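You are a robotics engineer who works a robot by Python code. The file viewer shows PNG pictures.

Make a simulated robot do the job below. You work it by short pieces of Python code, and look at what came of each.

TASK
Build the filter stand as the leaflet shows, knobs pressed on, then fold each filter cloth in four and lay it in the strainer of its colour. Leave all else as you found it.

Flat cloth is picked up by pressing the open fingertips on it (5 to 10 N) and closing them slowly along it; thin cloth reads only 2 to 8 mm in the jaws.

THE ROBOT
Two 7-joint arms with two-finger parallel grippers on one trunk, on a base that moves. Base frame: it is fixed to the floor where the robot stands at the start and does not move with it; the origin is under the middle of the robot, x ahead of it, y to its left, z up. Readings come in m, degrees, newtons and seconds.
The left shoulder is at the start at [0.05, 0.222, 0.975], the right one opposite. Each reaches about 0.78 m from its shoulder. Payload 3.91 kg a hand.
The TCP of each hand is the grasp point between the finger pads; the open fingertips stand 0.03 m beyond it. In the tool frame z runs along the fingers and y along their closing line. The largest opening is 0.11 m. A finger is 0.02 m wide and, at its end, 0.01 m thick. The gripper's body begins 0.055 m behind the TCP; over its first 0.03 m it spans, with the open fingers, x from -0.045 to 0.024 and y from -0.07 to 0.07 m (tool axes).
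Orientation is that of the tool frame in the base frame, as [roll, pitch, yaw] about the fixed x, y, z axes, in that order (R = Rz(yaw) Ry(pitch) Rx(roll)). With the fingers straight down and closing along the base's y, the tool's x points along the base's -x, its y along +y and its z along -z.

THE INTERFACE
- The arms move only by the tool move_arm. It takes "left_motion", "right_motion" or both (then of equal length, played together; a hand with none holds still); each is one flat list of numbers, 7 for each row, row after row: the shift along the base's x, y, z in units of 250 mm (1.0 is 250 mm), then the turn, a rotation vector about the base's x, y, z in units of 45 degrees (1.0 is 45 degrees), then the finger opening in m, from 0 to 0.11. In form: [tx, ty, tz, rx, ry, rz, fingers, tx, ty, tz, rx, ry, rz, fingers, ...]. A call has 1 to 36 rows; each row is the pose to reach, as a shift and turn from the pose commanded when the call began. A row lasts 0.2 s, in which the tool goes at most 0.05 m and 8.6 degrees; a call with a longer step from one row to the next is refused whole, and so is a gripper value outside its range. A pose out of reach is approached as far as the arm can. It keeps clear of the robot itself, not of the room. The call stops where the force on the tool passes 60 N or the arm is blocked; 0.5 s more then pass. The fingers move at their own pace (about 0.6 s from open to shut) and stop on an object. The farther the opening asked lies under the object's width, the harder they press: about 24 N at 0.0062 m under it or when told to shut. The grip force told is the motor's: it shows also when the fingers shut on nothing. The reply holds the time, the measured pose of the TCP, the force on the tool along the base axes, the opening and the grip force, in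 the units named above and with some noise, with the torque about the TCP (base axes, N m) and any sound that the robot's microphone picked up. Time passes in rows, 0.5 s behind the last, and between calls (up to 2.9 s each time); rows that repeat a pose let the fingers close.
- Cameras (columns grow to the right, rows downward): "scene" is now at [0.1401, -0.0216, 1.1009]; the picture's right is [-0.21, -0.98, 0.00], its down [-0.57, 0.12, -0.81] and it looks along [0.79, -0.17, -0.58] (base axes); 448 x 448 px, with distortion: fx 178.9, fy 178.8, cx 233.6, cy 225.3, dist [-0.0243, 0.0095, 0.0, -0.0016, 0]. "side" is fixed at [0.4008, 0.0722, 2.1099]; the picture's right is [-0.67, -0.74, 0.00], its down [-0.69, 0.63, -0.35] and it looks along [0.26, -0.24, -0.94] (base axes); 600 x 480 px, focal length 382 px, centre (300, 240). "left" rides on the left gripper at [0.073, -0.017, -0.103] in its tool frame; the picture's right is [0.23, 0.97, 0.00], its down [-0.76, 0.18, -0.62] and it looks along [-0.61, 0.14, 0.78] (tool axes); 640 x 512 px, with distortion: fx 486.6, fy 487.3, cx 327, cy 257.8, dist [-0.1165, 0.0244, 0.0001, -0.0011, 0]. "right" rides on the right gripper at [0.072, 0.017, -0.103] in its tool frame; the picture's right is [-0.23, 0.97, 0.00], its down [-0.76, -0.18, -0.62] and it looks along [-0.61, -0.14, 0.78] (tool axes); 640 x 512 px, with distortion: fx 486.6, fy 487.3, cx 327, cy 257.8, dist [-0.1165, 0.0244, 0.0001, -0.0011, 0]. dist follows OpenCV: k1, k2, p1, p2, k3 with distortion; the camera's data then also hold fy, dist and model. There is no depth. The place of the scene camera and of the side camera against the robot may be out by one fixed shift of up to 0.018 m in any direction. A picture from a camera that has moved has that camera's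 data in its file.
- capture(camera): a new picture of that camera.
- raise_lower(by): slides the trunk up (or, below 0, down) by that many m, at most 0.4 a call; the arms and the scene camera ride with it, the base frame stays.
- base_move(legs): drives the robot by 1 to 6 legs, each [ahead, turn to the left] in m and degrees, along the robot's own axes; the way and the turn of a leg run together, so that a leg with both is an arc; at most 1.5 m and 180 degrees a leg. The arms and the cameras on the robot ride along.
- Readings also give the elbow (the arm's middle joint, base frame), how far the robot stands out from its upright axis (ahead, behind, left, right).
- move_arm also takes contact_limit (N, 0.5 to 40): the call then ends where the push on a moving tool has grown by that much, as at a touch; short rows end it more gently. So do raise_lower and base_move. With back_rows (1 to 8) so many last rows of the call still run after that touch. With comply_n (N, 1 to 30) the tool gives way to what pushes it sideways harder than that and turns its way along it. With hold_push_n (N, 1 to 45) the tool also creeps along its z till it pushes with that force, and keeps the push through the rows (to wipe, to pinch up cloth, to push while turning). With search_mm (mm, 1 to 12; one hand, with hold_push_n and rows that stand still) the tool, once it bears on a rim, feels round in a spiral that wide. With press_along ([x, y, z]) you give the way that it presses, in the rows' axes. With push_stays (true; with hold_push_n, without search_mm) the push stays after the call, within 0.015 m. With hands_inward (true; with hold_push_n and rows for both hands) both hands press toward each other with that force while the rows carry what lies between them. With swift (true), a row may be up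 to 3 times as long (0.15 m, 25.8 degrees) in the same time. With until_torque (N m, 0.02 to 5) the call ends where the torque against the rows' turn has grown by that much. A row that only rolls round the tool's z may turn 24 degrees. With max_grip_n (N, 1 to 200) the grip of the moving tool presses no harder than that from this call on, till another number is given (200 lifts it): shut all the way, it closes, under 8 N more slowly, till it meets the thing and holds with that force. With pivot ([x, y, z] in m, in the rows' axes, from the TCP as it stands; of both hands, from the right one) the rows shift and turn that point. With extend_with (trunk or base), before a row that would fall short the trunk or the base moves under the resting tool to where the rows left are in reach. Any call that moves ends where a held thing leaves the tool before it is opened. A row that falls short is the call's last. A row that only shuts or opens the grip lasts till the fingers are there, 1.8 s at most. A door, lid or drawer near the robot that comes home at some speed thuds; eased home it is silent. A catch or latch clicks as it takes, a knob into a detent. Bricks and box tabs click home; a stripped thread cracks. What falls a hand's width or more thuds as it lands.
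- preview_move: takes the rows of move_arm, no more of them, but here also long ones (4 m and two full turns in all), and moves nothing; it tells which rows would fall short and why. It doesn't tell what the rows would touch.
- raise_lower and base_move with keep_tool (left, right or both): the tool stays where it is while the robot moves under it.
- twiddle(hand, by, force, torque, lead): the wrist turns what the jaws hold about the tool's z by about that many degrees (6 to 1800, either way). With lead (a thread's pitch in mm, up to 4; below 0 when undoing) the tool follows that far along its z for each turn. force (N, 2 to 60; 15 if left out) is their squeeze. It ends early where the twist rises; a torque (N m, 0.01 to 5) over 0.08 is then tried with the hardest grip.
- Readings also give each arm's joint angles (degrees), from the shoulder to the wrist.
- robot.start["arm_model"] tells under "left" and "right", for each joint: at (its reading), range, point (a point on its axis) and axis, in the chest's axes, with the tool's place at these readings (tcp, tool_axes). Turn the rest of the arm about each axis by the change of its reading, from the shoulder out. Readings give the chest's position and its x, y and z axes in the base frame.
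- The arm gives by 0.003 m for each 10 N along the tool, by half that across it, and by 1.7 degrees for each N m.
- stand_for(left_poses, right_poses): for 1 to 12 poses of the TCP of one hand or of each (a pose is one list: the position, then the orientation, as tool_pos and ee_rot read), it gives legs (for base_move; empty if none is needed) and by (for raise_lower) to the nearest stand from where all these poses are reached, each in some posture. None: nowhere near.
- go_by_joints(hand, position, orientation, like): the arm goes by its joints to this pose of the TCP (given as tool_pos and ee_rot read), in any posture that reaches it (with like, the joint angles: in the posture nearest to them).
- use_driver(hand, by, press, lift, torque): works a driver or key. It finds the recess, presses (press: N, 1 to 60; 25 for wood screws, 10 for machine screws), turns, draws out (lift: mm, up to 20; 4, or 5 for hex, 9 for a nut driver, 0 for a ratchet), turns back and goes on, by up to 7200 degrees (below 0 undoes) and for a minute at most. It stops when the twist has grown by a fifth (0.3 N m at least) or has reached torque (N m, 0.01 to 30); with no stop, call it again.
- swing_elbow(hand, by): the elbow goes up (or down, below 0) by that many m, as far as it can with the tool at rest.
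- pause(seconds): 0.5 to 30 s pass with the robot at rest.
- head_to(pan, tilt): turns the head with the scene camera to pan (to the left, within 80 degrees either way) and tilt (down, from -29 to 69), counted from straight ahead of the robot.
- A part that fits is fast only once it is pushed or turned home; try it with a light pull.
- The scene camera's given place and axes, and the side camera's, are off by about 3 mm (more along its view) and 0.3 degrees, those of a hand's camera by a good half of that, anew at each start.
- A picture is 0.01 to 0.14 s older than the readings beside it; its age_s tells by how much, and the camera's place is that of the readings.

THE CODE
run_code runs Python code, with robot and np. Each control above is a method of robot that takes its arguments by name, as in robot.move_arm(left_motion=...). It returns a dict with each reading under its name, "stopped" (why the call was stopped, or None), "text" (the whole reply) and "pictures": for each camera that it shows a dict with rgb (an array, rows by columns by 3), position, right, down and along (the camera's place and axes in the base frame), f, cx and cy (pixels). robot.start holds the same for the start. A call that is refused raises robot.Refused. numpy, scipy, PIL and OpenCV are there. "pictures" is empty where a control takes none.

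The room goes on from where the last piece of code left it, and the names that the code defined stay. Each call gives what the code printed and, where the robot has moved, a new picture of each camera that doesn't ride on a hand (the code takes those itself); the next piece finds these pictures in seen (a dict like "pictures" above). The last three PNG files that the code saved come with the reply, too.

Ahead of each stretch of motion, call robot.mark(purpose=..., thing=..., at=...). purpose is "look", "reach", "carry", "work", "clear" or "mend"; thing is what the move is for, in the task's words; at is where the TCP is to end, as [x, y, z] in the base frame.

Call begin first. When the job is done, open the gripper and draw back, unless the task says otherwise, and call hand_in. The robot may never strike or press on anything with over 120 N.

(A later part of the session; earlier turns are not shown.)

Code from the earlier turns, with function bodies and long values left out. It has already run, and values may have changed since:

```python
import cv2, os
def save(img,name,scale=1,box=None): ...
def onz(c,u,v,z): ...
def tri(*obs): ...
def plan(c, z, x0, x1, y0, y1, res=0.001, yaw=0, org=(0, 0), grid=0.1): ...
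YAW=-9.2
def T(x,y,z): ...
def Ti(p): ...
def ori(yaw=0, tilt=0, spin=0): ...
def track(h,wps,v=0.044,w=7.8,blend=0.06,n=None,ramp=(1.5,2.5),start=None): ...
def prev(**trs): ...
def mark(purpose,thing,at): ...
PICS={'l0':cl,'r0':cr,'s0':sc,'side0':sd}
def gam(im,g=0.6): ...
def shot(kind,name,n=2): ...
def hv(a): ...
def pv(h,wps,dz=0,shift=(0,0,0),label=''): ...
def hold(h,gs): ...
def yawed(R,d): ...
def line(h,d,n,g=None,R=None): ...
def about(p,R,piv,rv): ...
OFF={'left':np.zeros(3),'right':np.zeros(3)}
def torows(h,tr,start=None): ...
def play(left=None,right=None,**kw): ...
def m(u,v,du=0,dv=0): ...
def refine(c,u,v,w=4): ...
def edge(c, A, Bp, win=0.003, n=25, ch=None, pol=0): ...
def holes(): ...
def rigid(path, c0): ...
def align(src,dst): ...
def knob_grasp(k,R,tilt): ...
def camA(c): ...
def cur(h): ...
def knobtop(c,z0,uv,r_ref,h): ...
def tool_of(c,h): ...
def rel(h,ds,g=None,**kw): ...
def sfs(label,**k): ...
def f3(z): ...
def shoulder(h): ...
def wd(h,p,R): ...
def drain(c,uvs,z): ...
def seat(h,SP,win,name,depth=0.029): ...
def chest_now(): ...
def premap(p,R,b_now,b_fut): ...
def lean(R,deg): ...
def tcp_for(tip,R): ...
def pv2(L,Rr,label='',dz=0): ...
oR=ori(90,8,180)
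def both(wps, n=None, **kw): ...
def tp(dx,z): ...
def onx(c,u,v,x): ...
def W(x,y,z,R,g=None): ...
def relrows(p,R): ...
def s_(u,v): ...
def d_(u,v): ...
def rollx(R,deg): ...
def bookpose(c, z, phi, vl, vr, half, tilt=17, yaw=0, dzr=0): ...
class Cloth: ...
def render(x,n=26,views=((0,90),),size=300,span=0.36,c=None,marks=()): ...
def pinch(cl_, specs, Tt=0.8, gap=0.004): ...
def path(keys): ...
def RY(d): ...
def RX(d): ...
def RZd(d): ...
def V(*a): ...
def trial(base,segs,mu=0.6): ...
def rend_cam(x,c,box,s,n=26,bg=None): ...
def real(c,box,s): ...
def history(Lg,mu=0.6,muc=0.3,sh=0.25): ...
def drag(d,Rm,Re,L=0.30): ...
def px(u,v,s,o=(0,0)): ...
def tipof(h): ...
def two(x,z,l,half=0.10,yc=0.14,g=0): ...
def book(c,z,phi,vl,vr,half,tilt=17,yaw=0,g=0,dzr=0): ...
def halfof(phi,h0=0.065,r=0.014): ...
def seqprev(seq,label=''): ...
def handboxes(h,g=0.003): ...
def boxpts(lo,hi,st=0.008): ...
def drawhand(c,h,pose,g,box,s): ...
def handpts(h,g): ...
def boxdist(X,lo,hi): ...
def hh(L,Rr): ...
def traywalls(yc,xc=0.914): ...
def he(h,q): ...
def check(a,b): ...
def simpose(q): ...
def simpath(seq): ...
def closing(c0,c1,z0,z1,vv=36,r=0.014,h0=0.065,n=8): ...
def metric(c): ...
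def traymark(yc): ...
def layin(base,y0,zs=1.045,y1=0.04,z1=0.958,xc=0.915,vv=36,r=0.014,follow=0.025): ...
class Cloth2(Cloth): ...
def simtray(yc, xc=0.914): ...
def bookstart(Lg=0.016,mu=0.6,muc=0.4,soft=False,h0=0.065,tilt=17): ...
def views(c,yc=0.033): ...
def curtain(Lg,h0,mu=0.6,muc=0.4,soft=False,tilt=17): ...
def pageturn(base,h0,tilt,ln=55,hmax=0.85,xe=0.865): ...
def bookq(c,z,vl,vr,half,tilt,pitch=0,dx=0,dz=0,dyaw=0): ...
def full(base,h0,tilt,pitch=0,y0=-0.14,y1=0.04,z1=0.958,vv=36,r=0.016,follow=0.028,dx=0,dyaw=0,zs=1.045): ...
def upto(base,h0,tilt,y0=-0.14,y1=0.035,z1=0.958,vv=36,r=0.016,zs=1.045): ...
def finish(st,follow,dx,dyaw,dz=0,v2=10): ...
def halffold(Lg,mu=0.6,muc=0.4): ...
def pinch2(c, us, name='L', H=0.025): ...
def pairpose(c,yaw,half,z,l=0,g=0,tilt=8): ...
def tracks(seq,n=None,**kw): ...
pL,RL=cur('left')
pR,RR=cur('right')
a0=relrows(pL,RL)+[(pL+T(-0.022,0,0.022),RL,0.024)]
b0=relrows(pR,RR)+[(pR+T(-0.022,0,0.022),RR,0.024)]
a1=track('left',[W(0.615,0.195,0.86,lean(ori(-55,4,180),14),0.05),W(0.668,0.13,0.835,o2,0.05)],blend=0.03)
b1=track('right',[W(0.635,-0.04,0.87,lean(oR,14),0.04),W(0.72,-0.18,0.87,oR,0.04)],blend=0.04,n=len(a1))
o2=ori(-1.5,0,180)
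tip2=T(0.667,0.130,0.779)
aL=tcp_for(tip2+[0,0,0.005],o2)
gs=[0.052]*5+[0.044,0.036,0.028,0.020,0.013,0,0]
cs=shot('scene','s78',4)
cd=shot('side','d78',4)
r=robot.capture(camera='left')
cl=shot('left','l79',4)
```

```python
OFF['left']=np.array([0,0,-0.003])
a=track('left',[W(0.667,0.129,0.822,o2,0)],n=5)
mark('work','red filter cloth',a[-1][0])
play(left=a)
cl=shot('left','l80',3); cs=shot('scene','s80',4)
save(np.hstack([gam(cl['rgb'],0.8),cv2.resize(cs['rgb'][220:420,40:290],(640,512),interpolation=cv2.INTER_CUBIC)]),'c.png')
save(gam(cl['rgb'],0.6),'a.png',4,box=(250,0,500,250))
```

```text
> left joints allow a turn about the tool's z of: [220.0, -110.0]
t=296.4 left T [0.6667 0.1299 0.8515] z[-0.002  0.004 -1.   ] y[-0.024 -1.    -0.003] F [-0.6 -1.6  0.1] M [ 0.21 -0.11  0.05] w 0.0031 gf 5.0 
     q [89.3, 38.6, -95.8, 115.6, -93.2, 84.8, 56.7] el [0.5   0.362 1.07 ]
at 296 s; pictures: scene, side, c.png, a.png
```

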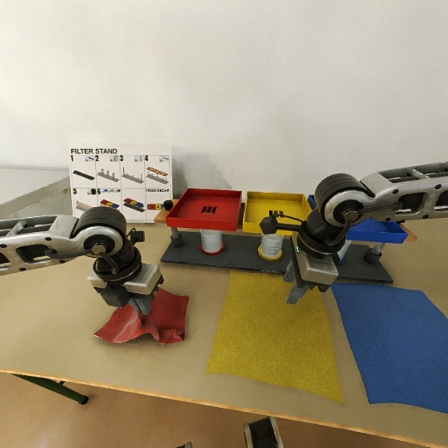

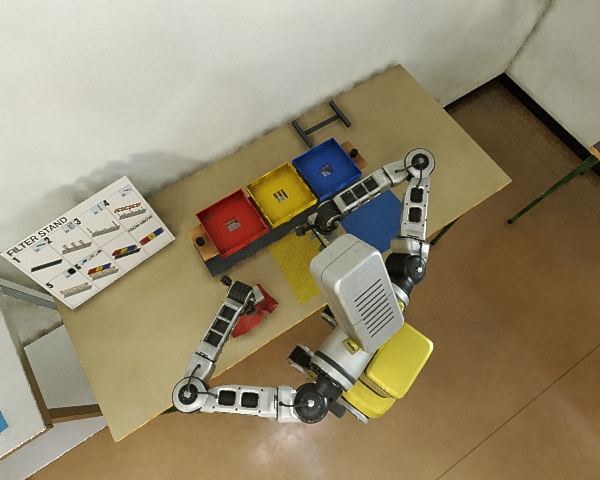

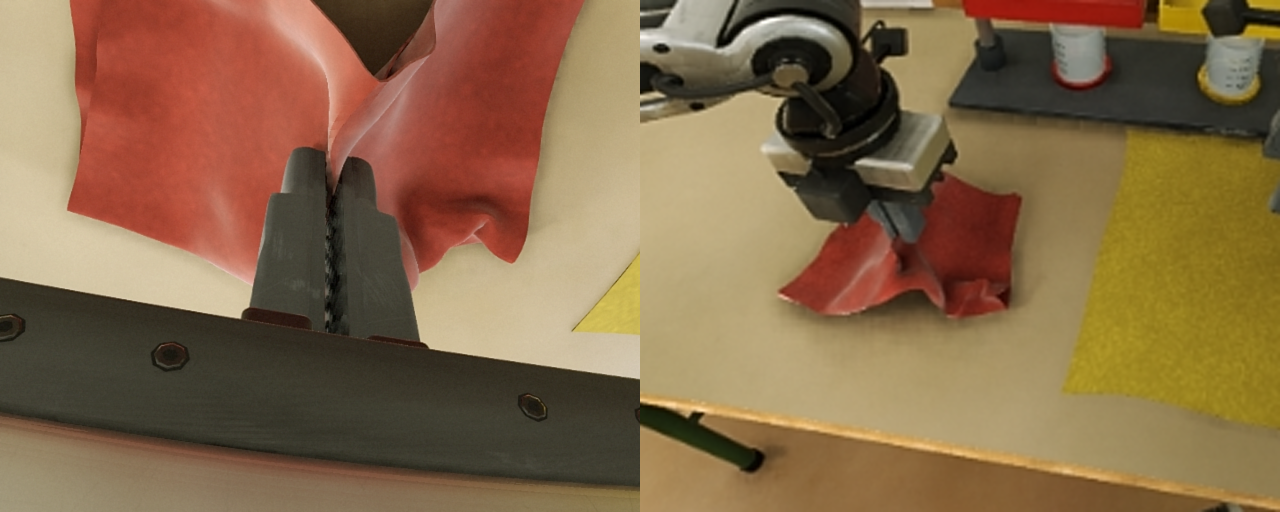

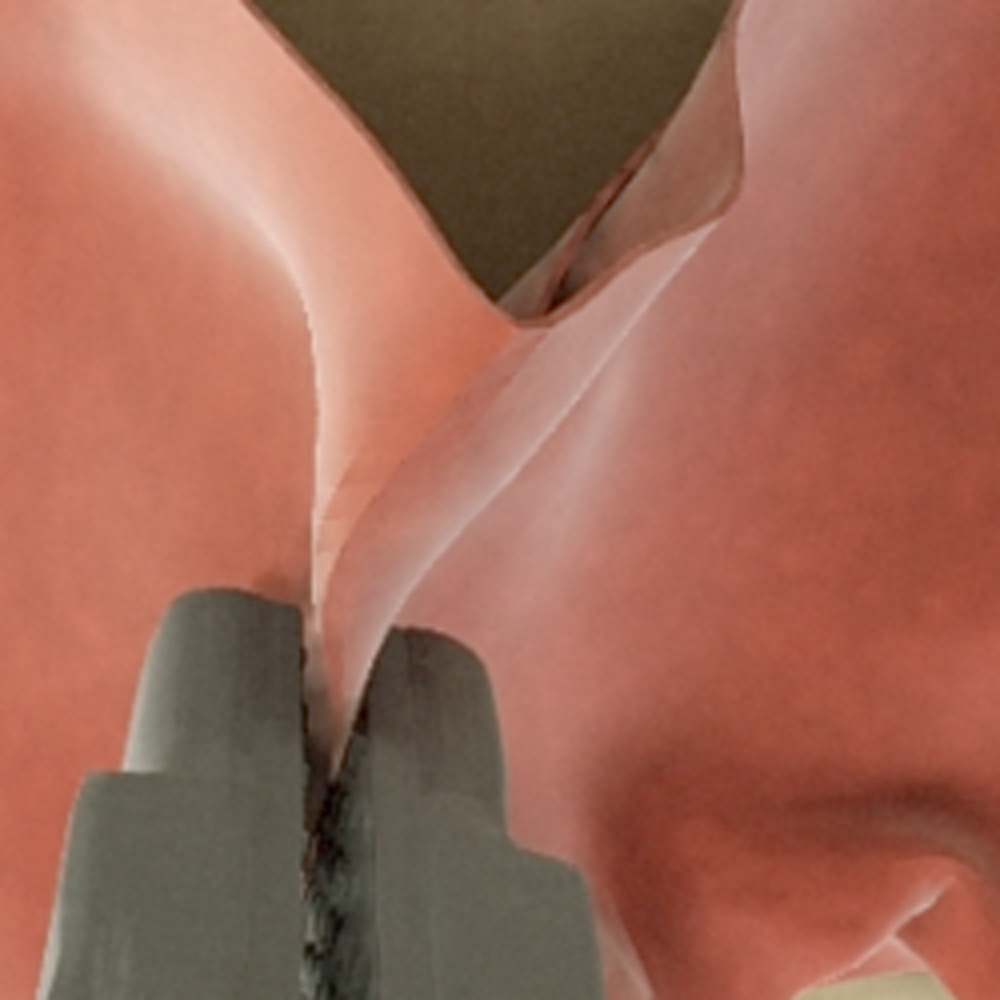

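```python
a=track('left',[W(0.667,0.129,0.885,o2,0)],n=6)
mark('work','red filter cloth',a[-1][0])
play(left=a,max_grip_n=20)
cl=shot('left','l81',2); cs=shot('scene','s81',3); cd=shot('side','d81',3)
save(np.hstack([gam(cl['rgb'],0.8),real(cs,(70,230,230,358),4)]),'c.png')
```

```text
> left joints allow a turn about the tool's z of: [220.0, -120.0]
t=298.1 left T [0.6672 0.1298 0.915 ] z[-0.002 -0.002 -1.   ] y[-0.03  -1.     0.002] F [-1.2 -2.2 -0.3] M [ 0.33 -0.19 -0.09] w 0.0027 gf 23.7 
     q [95.4, 39.0, -90.1, 115.5, -84.7, 91.0, 55.9] el [0.497 0.362 1.098]
at 299 s; pictures: scene, side, c.png
```

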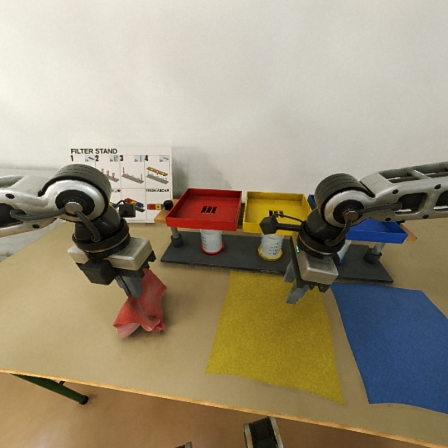

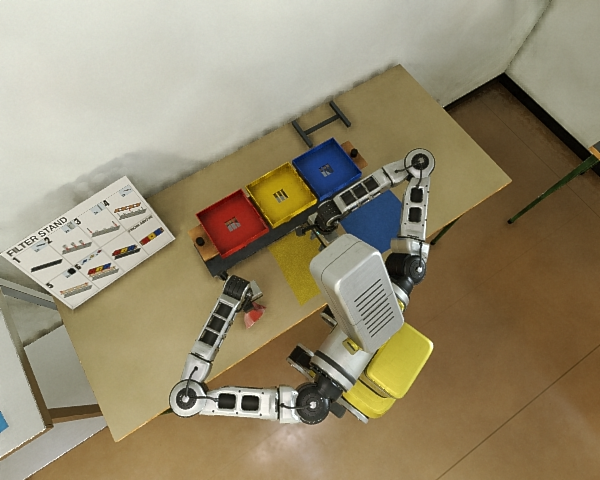

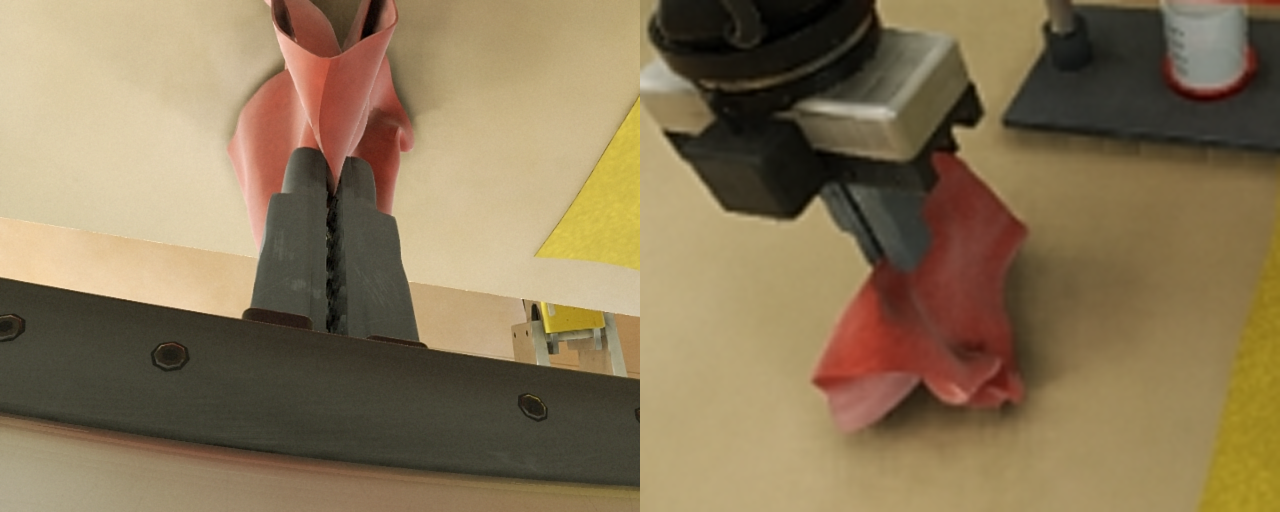

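```python
cl=shot('left','l82',4); cs=shot('scene','s82',8); cd=shot('side','d82',8)
save(gam(cl['rgb'],0.6),'a.png',4.5,box=(210,0,440,260))
save(np.hstack([real(gam(cs['rgb'],0.8) if False else cs,(100,255,190,345),8),real(cd,(230,285,278,333),15)]),'b.png')
```

```text
at 299 s; pictures: a.png, b.png
```

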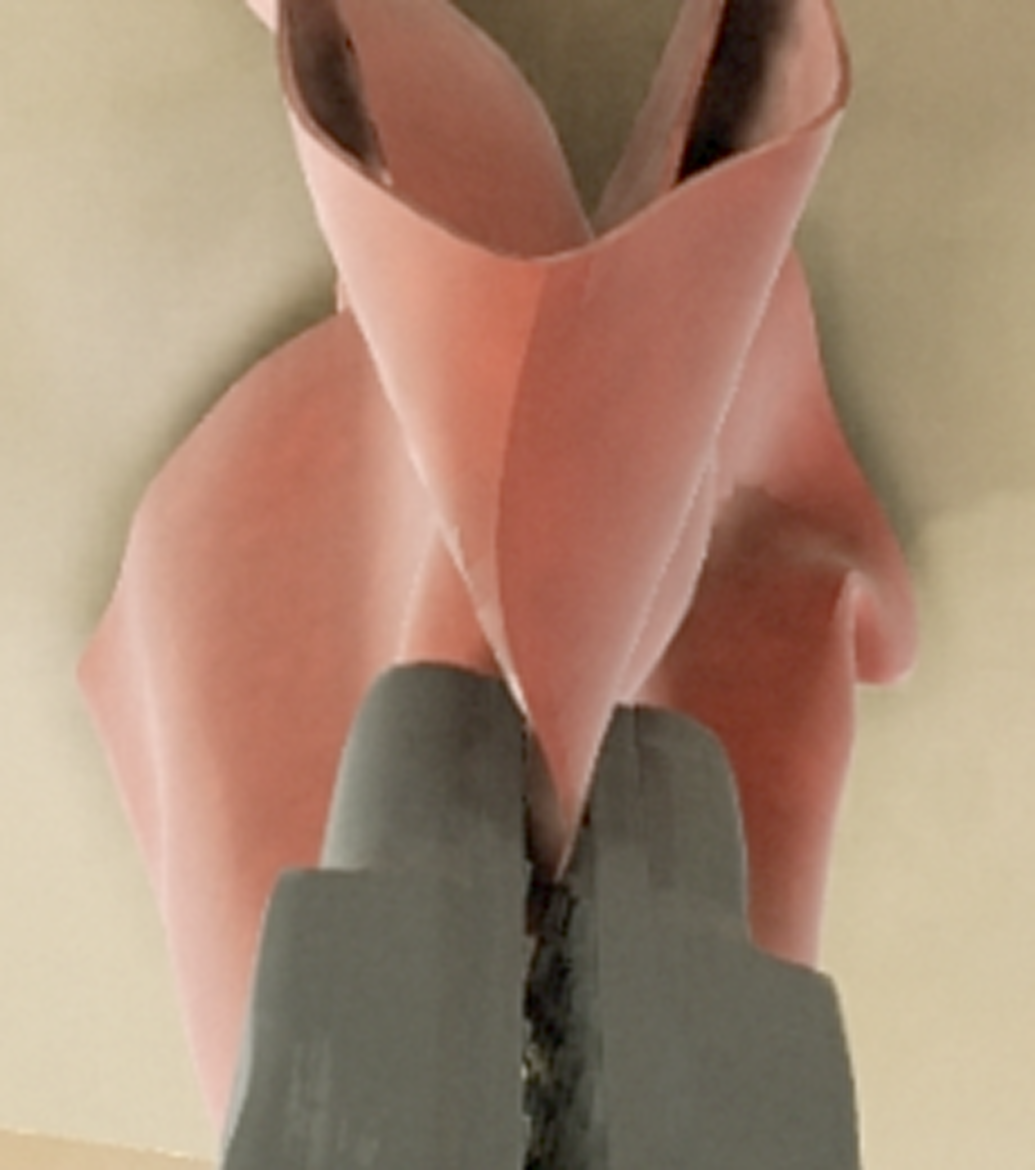

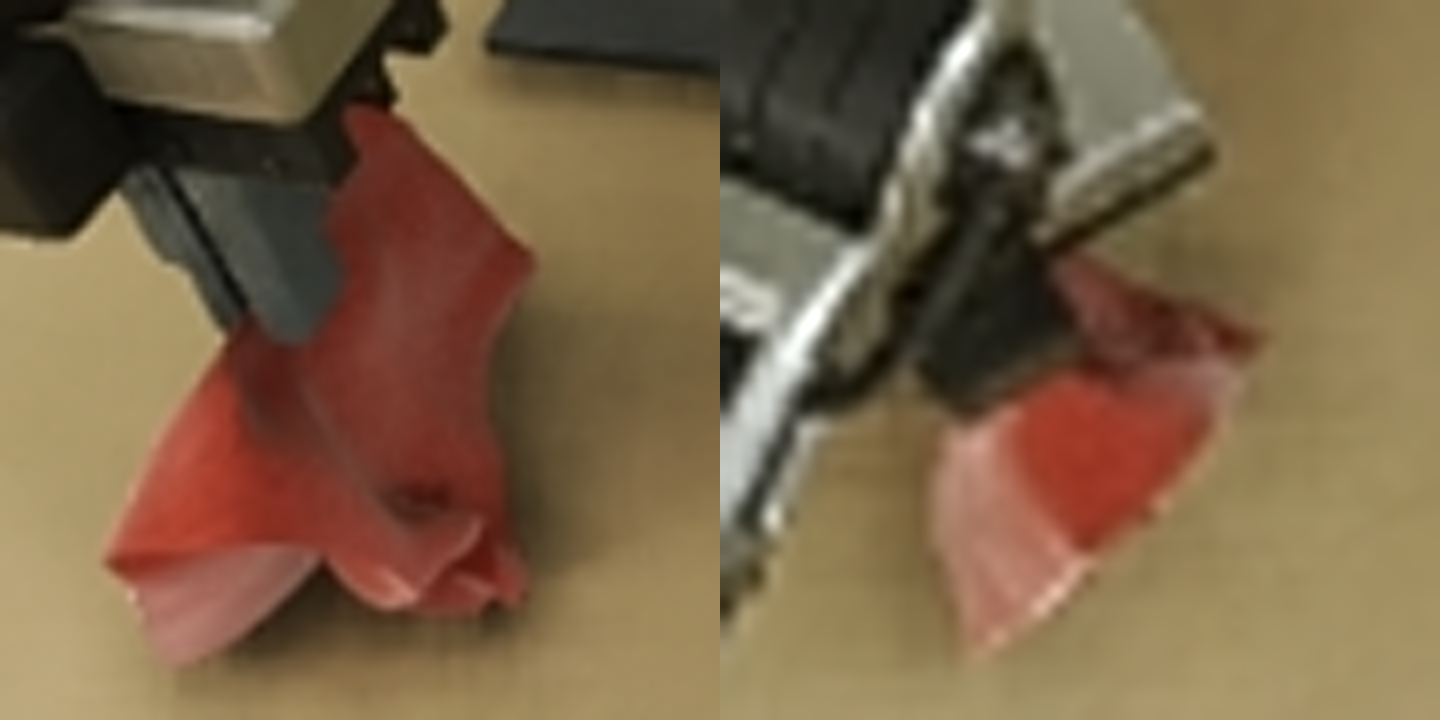

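```python
def ss(u,v): return (cs,*px(u,v,8,(100,255)))
def dd_(u,v): return (cd,*px(u-720,v,15,(230,285)))
def ll(u,v): return (cl,*px(u,v,4.5,(210,0)))
for nm,o in (('a?',(ss(108,562),dd_(1080,560))),('a?2',(ss(108,562),dd_(975,660))),('bL',(ss(175,665),dd_(975,660))),('bL2',(ss(175,665),ll(78,675))),('a?3',(ss(108,562),ll(78,675))),('bR',(ss(520,600),dd_(1265,340))),('bR2',(ss(520,600),ll(900,680))),('top',(ss(350,105),ll(545,262)))):
    p,e=tri(*o);print(nm,Ti(p).round(3),e.round(4))
for nm,o in (('bL',ss(175,665)),('bR',ss(520,600)),('dR',ss(535,265)),('dR',ss(490,370))): print(nm,Ti(onz(*o,0.782)).round(3))
print(Ti(onz(*ll(78,675),0.785)).round(3),Ti(onz(*ll(900,680),0.785)).round(3))
```

```text
a? [0.611 0.141 0.87 ] [0.0013 0.0013]
a?2 [0.619 0.17  0.83 ] [0.0082 0.0082]
bL [0.624 0.174 0.771] [0.0024 0.0024]
bL2 [0.621 0.17  0.783] [0.0036 0.0036]
a?3 [0.634 0.173 0.818] [0.0047 0.0047]
bR [0.647 0.08  0.787] [0.0019 0.0019]
bR2 [0.644 0.079 0.794] [0.0031 0.0031]
top [0.713 0.133 0.907] [0.0049 0.0049]
bL [0.623 0.167 0.782]
bR [0.651 0.082 0.782]
dR [0.755 0.123 0.782]
dR [0.716 0.121 0.782]
[0.62  0.173 0.785] [0.638 0.079 0.785]
at 299 s; pictures: none, as the robot has not moved
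```

```python
a=track('left',[W(0.667,0.129,0.905,o2,0)],n=3)
mark('work','red filter cloth',a[-1][0])
play(left=a)
cl=shot('left','l83',3); cs=shot('scene','s83',4)
save(np.hstack([gam(real(PICS['l82'],(210,0,440,260),3),0.6),gam(real(cl,(210,0,440,260),3),0.6)]),'a.png')
save(np.hstack([real(PICS['s82'],(100,245,190,345),7),real(cs,(100,245,190,345),7)]),'b.png')
```

```text
> left joints allow a turn about the tool's z of: [230.0, -120.0]
t=299.7 left T [0.6669 0.1286 0.9352] z[-0.    -0.002 -1.   ] y[-0.03  -1.     0.002] F [-0.7 -2.   0.2] M [ 0.24 -0.06 -0.08] w 0.0027 gf 24.1 
     q [97.4, 38.7, -88.4, 115.1, -82.1, 93.1, 56.0] el [0.498 0.361 1.107]
at 300 s; pictures: scene, side, a.png, b.png
```

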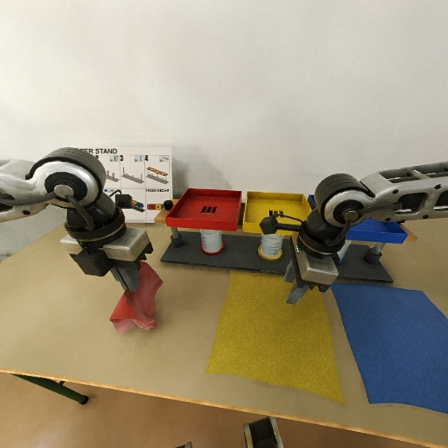

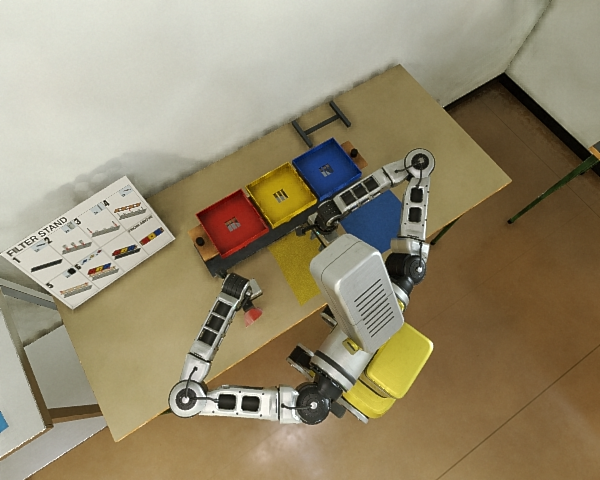

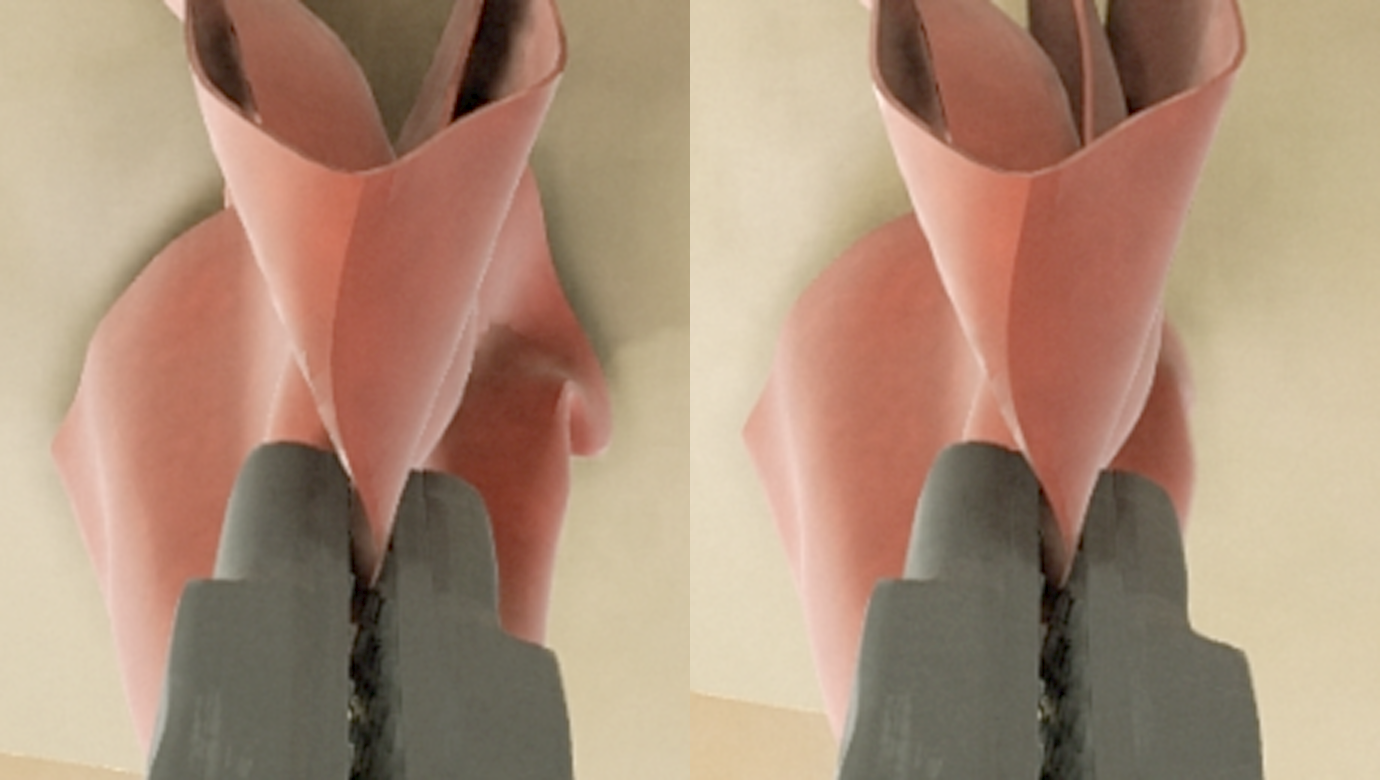

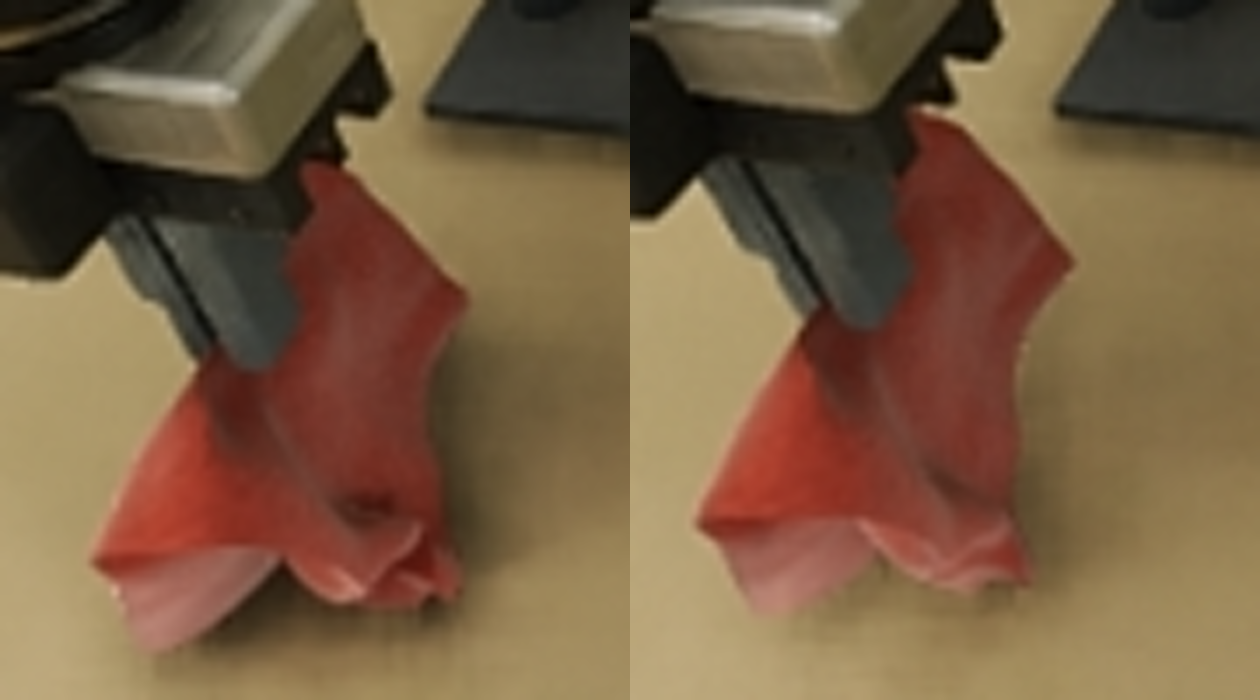

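```python
o3=ori(-90,0,180);yT=0.029
carry=[W(0.68,0.11,1.03,lean(ori(-30,0,180),8),0),W(0.76,0.06,1.10,lean(ori(-70,0,180),25),0),W(0.88,yT,1.10,lean(o3,42),0),W(0.99,yT,1.088,lean(o3,48),0)]
lay=[W(0.985,yT,1.052,lean(o3,50),0),W(0.925,yT,1.005,lean(o3,56),0),W(0.872,yT,0.980,lean(o3,60),0)]
a=track('left',carry,v=0.034,w=6,ramp=(2,5));a2=track('left',lay,v=0.016,start=a[-1],blend=0.02)
pr=(*cur('right'),0.04)
d=check(a+a2+[(*a2[-1][:2],0.02)],[pr]);print(len(a),len(a2),d[-3:].round(3));prev(left=a+a2)
```

```text
min hand-hand, L-stand, L-table, R-stand, R-table [0.029  0.0063 0.1324 0.0353 0.0891] rows [35 36  0  0  0]
23 13 [[0.029 0.017 0.185 0.035 0.089]
 [0.029 0.015 0.183 0.035 0.089]
 [0.029 0.006 0.183 0.035 0.089]]
PREVIEW {'left': 36} every row is in reach
at 300 s; pictures: scene, side
```

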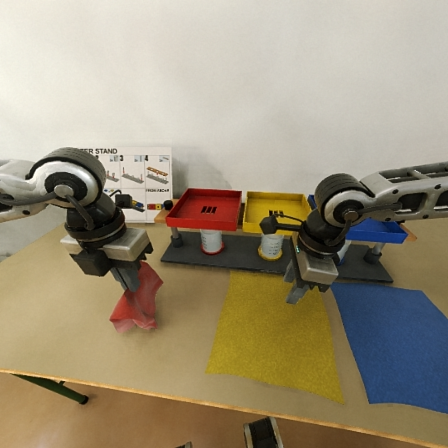

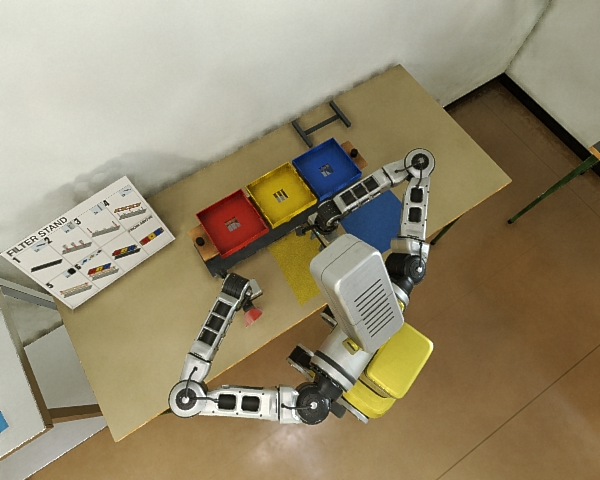

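```python
mark('carry','red filter cloth',a2[-1][0])
play(left=a)
cl=shot('left','l84',1); cs=shot('scene','s84',2); cd=shot('side','d84',2)
save(np.hstack([gam(cl['rgb'],0.8),real(cs,(140,130,268,258),4)]),'a.png'); save(cd,'b.png',6,box=(170,150,300,270))
```

```text
> left joints allow a turn about the tool's z of: [120.0, -240.0]
t=304.9 left T [0.9678 0.0295 1.1074] z[ 0.743 -0.002 -0.669] y[-0.669 -0.003 -0.743] F [-0.1 -0.4  1.2] M [0.16 0.2  0.28] w 0.0025 gf 24.0 
     q [106.3, -0.7, -83.3, 55.5, -110.7, 67.1, -47.9] el [0.6   0.191 1.16 ]
at 305 s; pictures: scene, side, a.png, b.png
```

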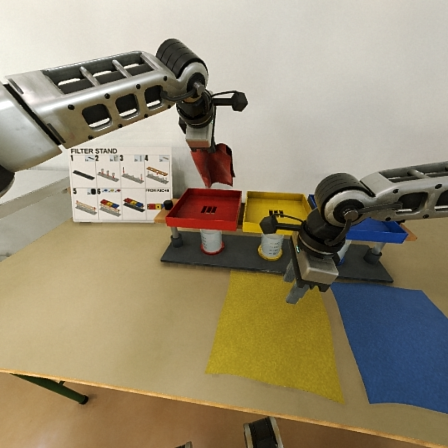

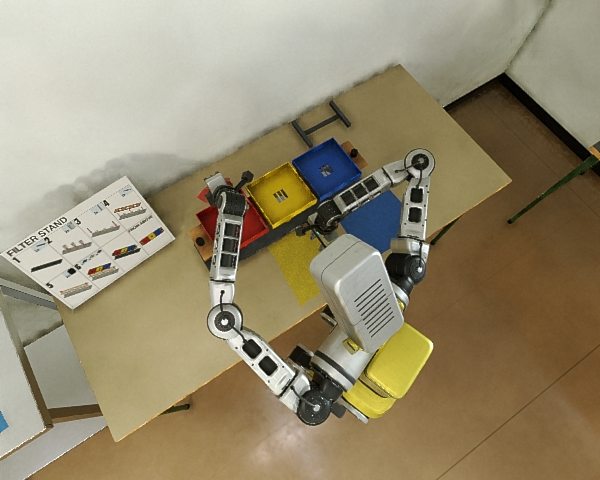

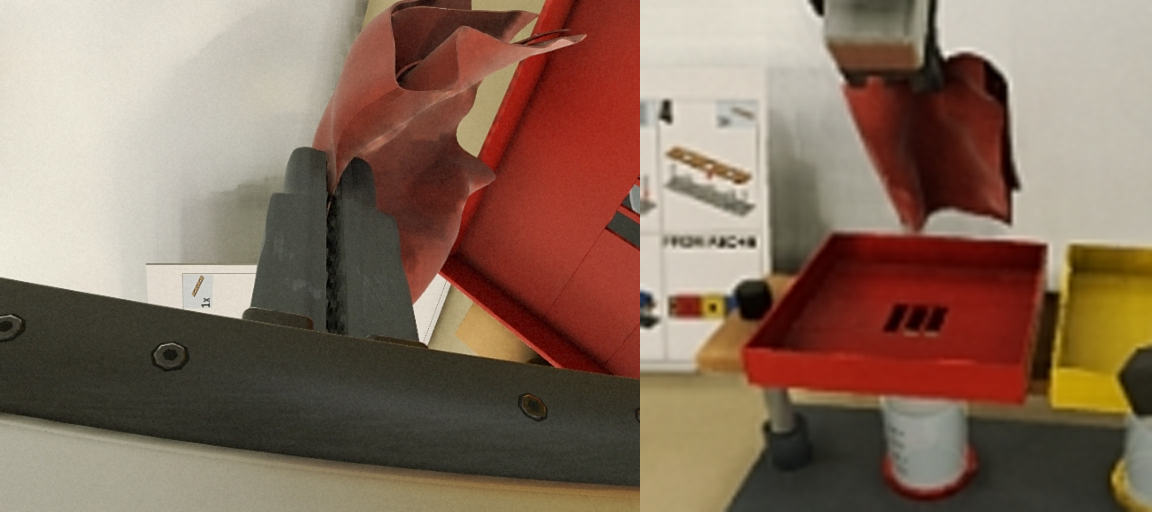

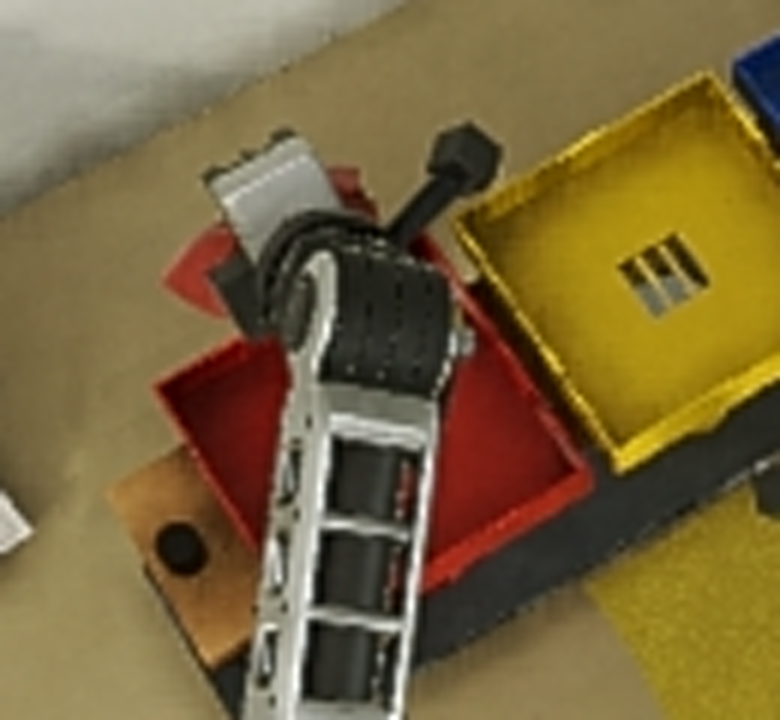

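```python
for nm,o in (('dR',((cs,*px(1010-640,222,4,(140,130))),(cl,585,38))),('bR',((cs,*px(918-640,232,4,(140,130))),(cl,495,178)))):
    p,e=tri(*o);print(nm,Ti(p).round(3),e.round(4))
a2=track('left',lay,v=0.016,blend=0.02)
play(left=a2)
cl=shot('left','l85',2); cs=shot('scene','s85',3); cd=shot('side','d85',3)
save(np.hstack([gam(cl['rgb'],0.8),real(cs,(140,140,268,268),4)]),'a.png'); save(np.hstack([plan(c,0.95,0.78,1.05,-0.1,0.17,0.0005,yaw=YAW,grid=0.05) for c in (cd,cl)]),'b.png')
```

```text
dR [ 0.969 -0.028  0.994] [0.0027 0.0027]
bR [0.983 0.044 0.977] [0.0022 0.0022]
  > left joints allow a turn about the tool's z of: [220.0, -210.0]
t=308.5 left T [0.8458 0.0285 0.9956] z[ 0.866  0.002 -0.5  ] y[-0.5   -0.001 -0.866] F [ 0.9 -1.1  1.2] M [0.27 0.13 0.32] w 0.0025 gf 24.1 
     q [97.6, 19.8, -94.7, 109.5, -143.7, 70.8, -6.3] el [0.566 0.291 1.11 ]
at 309 s; pictures: scene, side, a.png, b.png
```

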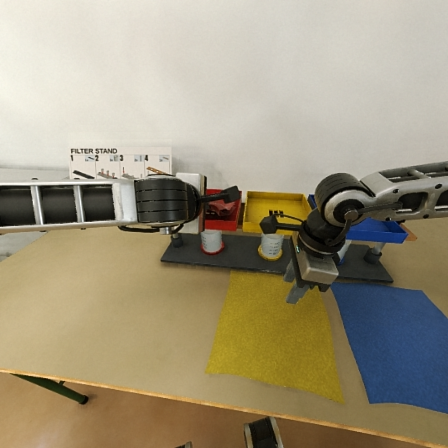

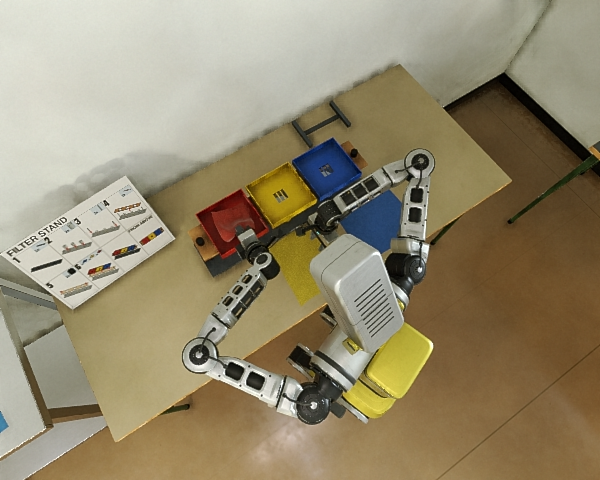

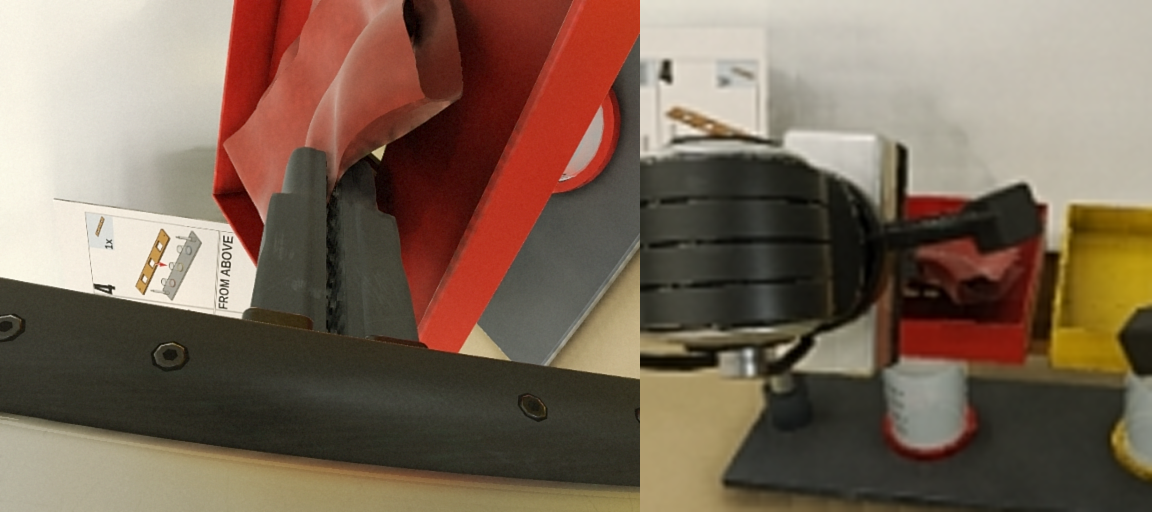

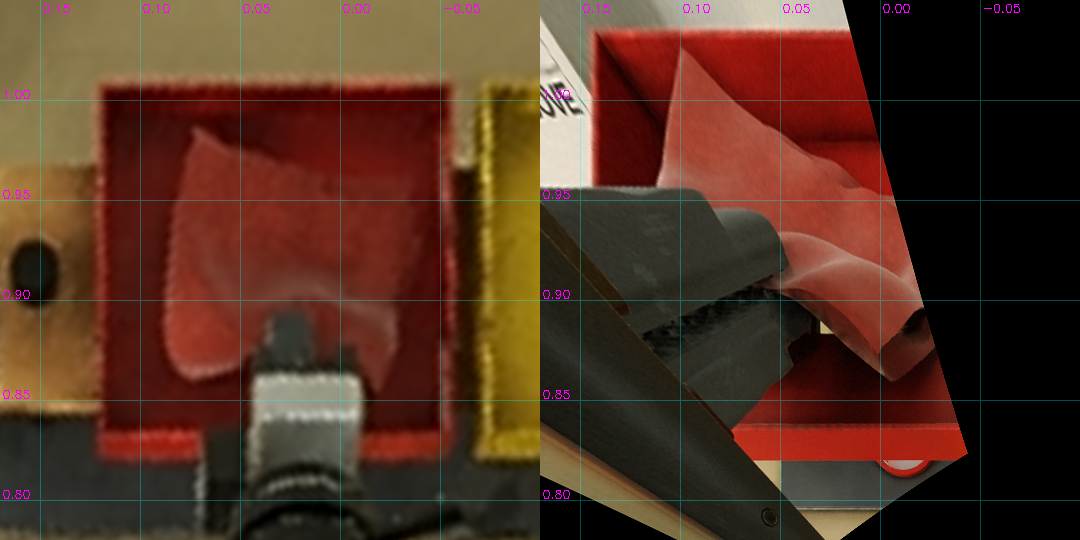

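```python
cl=shot('left','l86',5); cs=shot('scene','s86',8); cd=shot('side','d86',8)
save(gam(cl['rgb'],0.5),'a.png',4,box=(210,0,500,230))
save(np.hstack([gam(real(cs,(190,185,250,235),12),0.7),gam(real(cd,(195,190,267,250),10),0.7)]),'b.png')
```

```text
at 309 s; pictures: a.png, b.png
```

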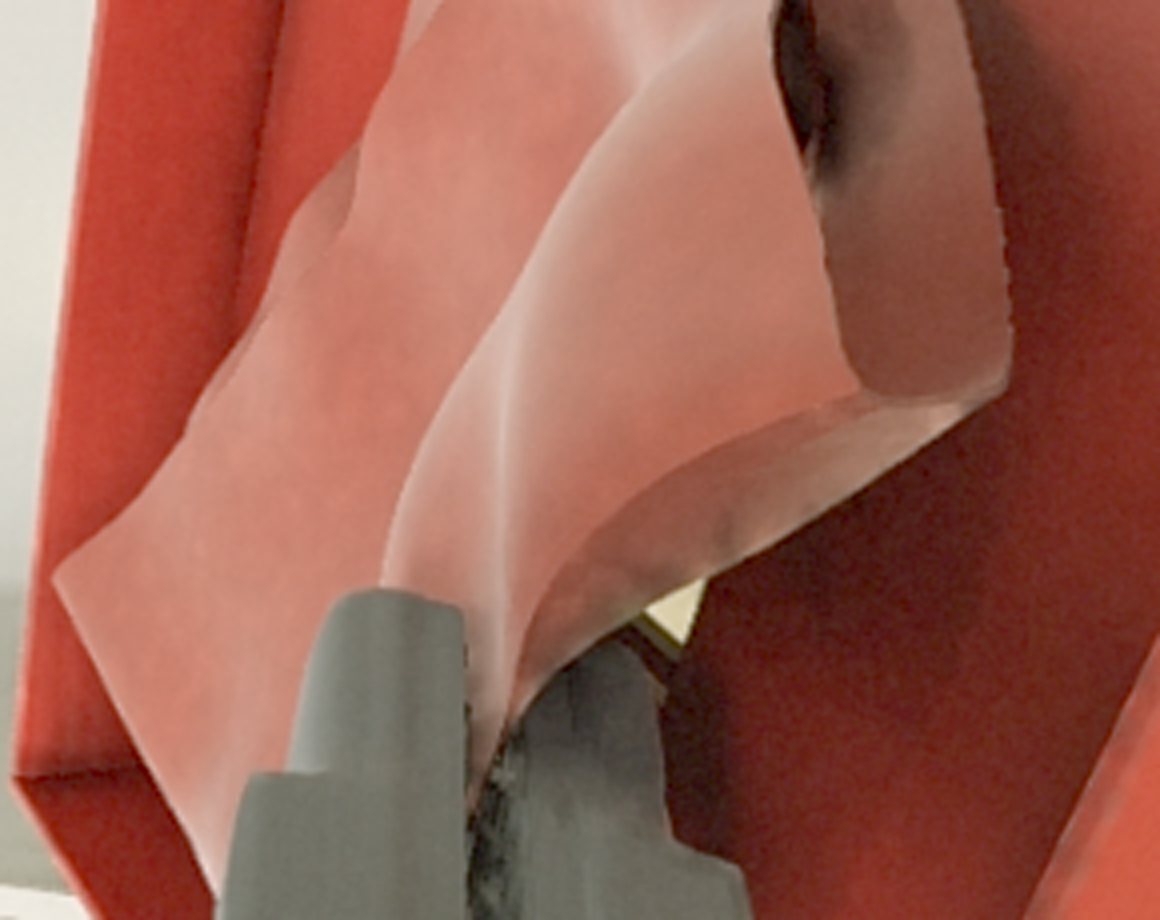

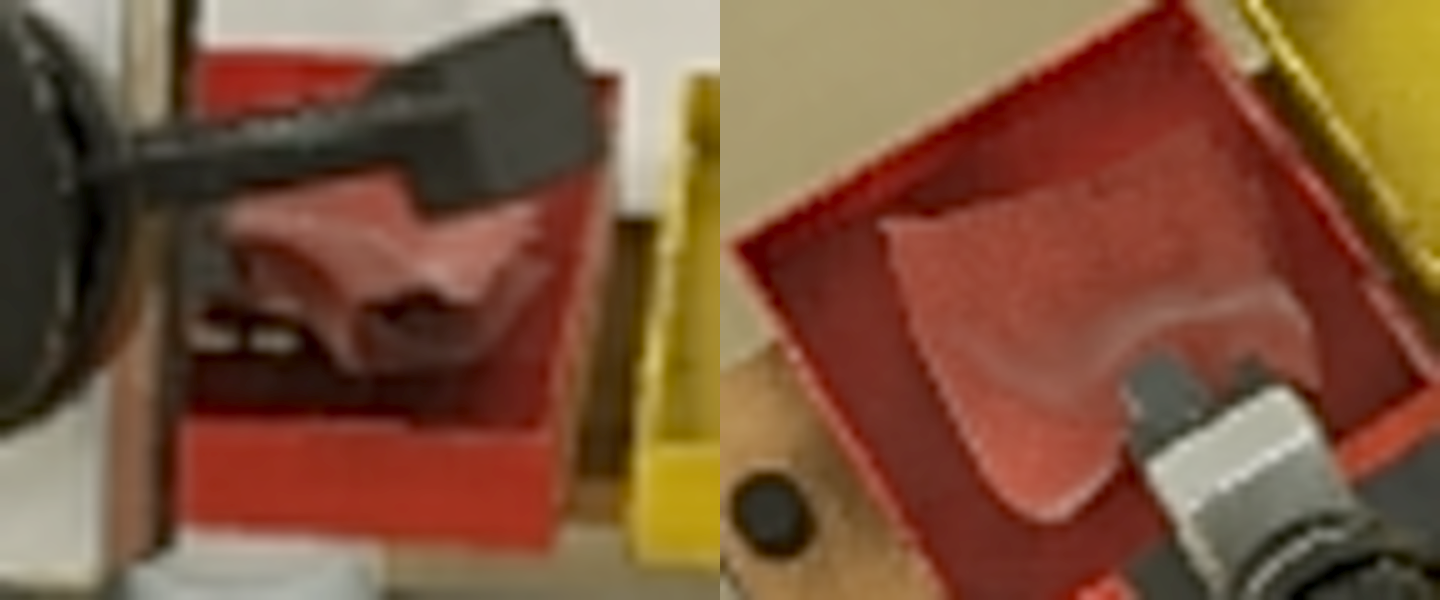

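```python
cY=(0.703,-0.159);yY=-3.0;hY=0.103
seq=[pairpose(cY,yY,hY,0.86,g=0.04),pairpose(cY,yY,hY,0.78,g=0.04),pairpose(cY,yY,hY,0.86,3),pairpose((0.745,-0.05),0,hY,0.91,10),pairpose((0.745,0.09),0,hY,0.905,10),pairpose((0.722,0.09),0,hY,0.885,13),pairpose((0.642,0.09),0,hY,0.808,22),pairpose((0.62,0.09),0,hY,0.793,25)]
seqprev(seq,'yellow fold1')
for h,y3 in (('left',-90),('right',90)):
  for l1 in (48,60):
    oo=ori(y3,0,180);sg=np.sign(y3);y=-0.157
    w=[W(0.67,0.09,0.83,ori(0,0,180)),W(0.67,0.09,0.78,ori(0,0,180)),W(0.68,0.07,1.03,lean(ori(30*sg,0,180),8)),W(0.76,-0.08,1.10,lean(ori(70*sg,0,180),25)),W(0.88,y,1.10,lean(oo,42)),W(0.99,y,1.085,lean(oo,l1)),W(0.925,y,1.005,lean(oo,56)),W(0.872,y,0.98,lean(oo,60)),W(0.83,y,1.005,lean(oo,60))]
    pv(h,w,label=f'{l1}')
print(robot.start['arm_model']['right'])
```

```text
yellow fold1 every row is in reach
48 left left hand would fall short: row 6, 7, 8, 9 (row 6: joint 2 at its end (1 is at the shoulder); short by 0.082 m and 4.0 degrees; the last pose is in reach with the trunk moved by -0.15 m; with extend_with the robot looks for a place from which the rows are in reach)
60 left left hand would fall short: row 6, 7, 8, 9 (row 6: joint 2 at its end (1 is at the shoulder); short by 0.045 m and 7.0 degrees; the last pose is in reach with the trunk moved by -0.15 m; with extend_with the robot looks for a place from which the rows are in reach)
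48 right right hand would fall short: row 1, 2, 3, 4, 5 (row 1: the arm would meet the other arm; short by 0.124 m and 40.0 degrees; another posture of the arm reaches the last pose; with extend_with the robot looks for a place from which the rows are in reach)
60 right right hand would fall short: row 1, 2, 3, 4, 5 (row 1: the arm would meet the other arm; short by 0.124 m and 40.0 degrees; another posture of the arm reaches the last pose; with extend_with the robot looks for a place from which the rows are in reach)
{'at': [-9.53, 133.25, 40.24, 110.96, -40.89, 94.48, -137.23], 'range': [[-66.0, 170.0], [-23.0, 147.0], [-147.0, 147.0], [2.0, 144.0], [-164.0, 164.0], [-115.0, 115.0], [-172.0, 172.0]], 'point': [[0.05, -0.1578, 0.0], [0.05, -0.2222, 0.0], [0.0601, -0.2873, 0.0603], [0.1004, -0.4302, 0.2078], [0.1762, -0.3785, 0.2297], [0.3202, -0.2465, 0.2441], [0.3199, -0.2466, 0.1891]], 'axis': [[0.0, -1.0, 0.0], [-0.9862, 0.0, 0.1656], [0.1134, -0.7284, 0.6757], [-0.5451, 0.523, 0.6553], [0.7352, 0.6739, 0.0737], [-0.6759, 0.737, 0.0032], [-0.0054, -0.0006, -1.0]], 'slides': [False, False, False, False, False, False, False], 'tcp': [0.3191, -0.2466, 0.0541], 'tool_axes': [[-1.0, 0.0042, 0.0054], [0.0042, 1.0, -0.0006], [-0.0054, -0.0006, -1.0]]}
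at 309 s; pictures: scene, side
```

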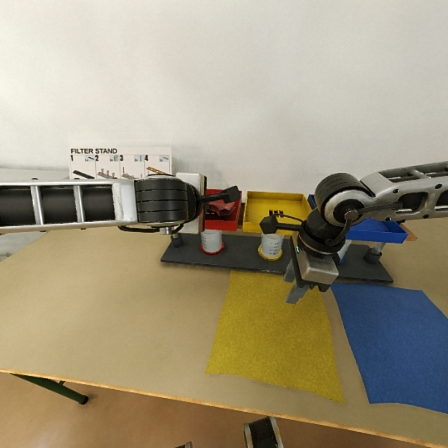

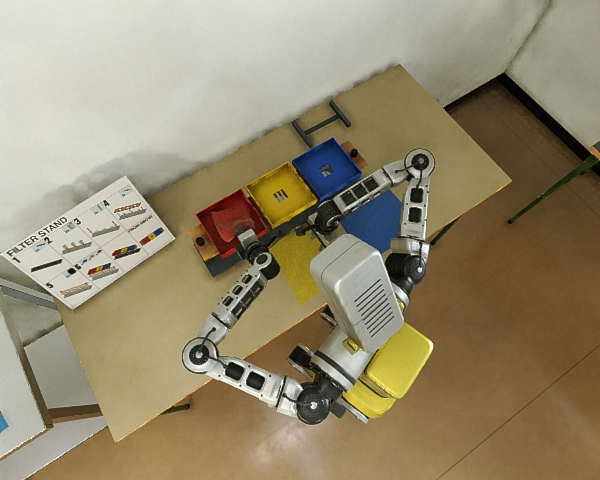

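```python
p,R=cur('left');zt_=R[:,2]
a=[(p,R,0.013),(p-0.002*zt_,R,0.018),(p-0.012*zt_,R,0.018),(p-0.03*zt_+[0,0,0.002],R,0.018),(p-0.055*zt_+[0,0,0.008],R,0.022),(p-0.07*zt_+[0,0,0.014],R,0.03)]
check(a,[(*cur('right'),0.04)])
mark('clear','red filter cloth',a[-1][0])
play(left=a)
cl=shot('left','l87',2); cs=shot('scene','s87',4); cd=shot('side','d87',4)
save(gam(cl['rgb'],0.7),'a.png',1.5)
save(np.hstack([gam(real(cs,(160,180,260,240),10),0.7),gam(real(cd,(195,190,267,250),10),0.7)]),'b.png')
```

```text
min hand-hand, L-stand, L-table, R-stand, R-table [0.0284 0.0084 0.1835 0.0354 0.0891] rows [0 1 0 0 0]
  > left joints allow a turn about the tool's z of: [240.0, -210.0]
t=310.4 left T [0.7847 0.0284 1.0441] z[ 0.866  0.002 -0.5  ] y[-0.5   -0.001 -0.866] F [ 1.7 -0.4  0.4] M [0.35 0.13 0.29] w 0.0295 gf 0.1 
     q [103.4, 24.0, -89.0, 122.1, -135.9, 80.1, -4.5] el [0.547 0.307 1.14 ]
at 310 s; pictures: scene, side, a.png, b.png
```

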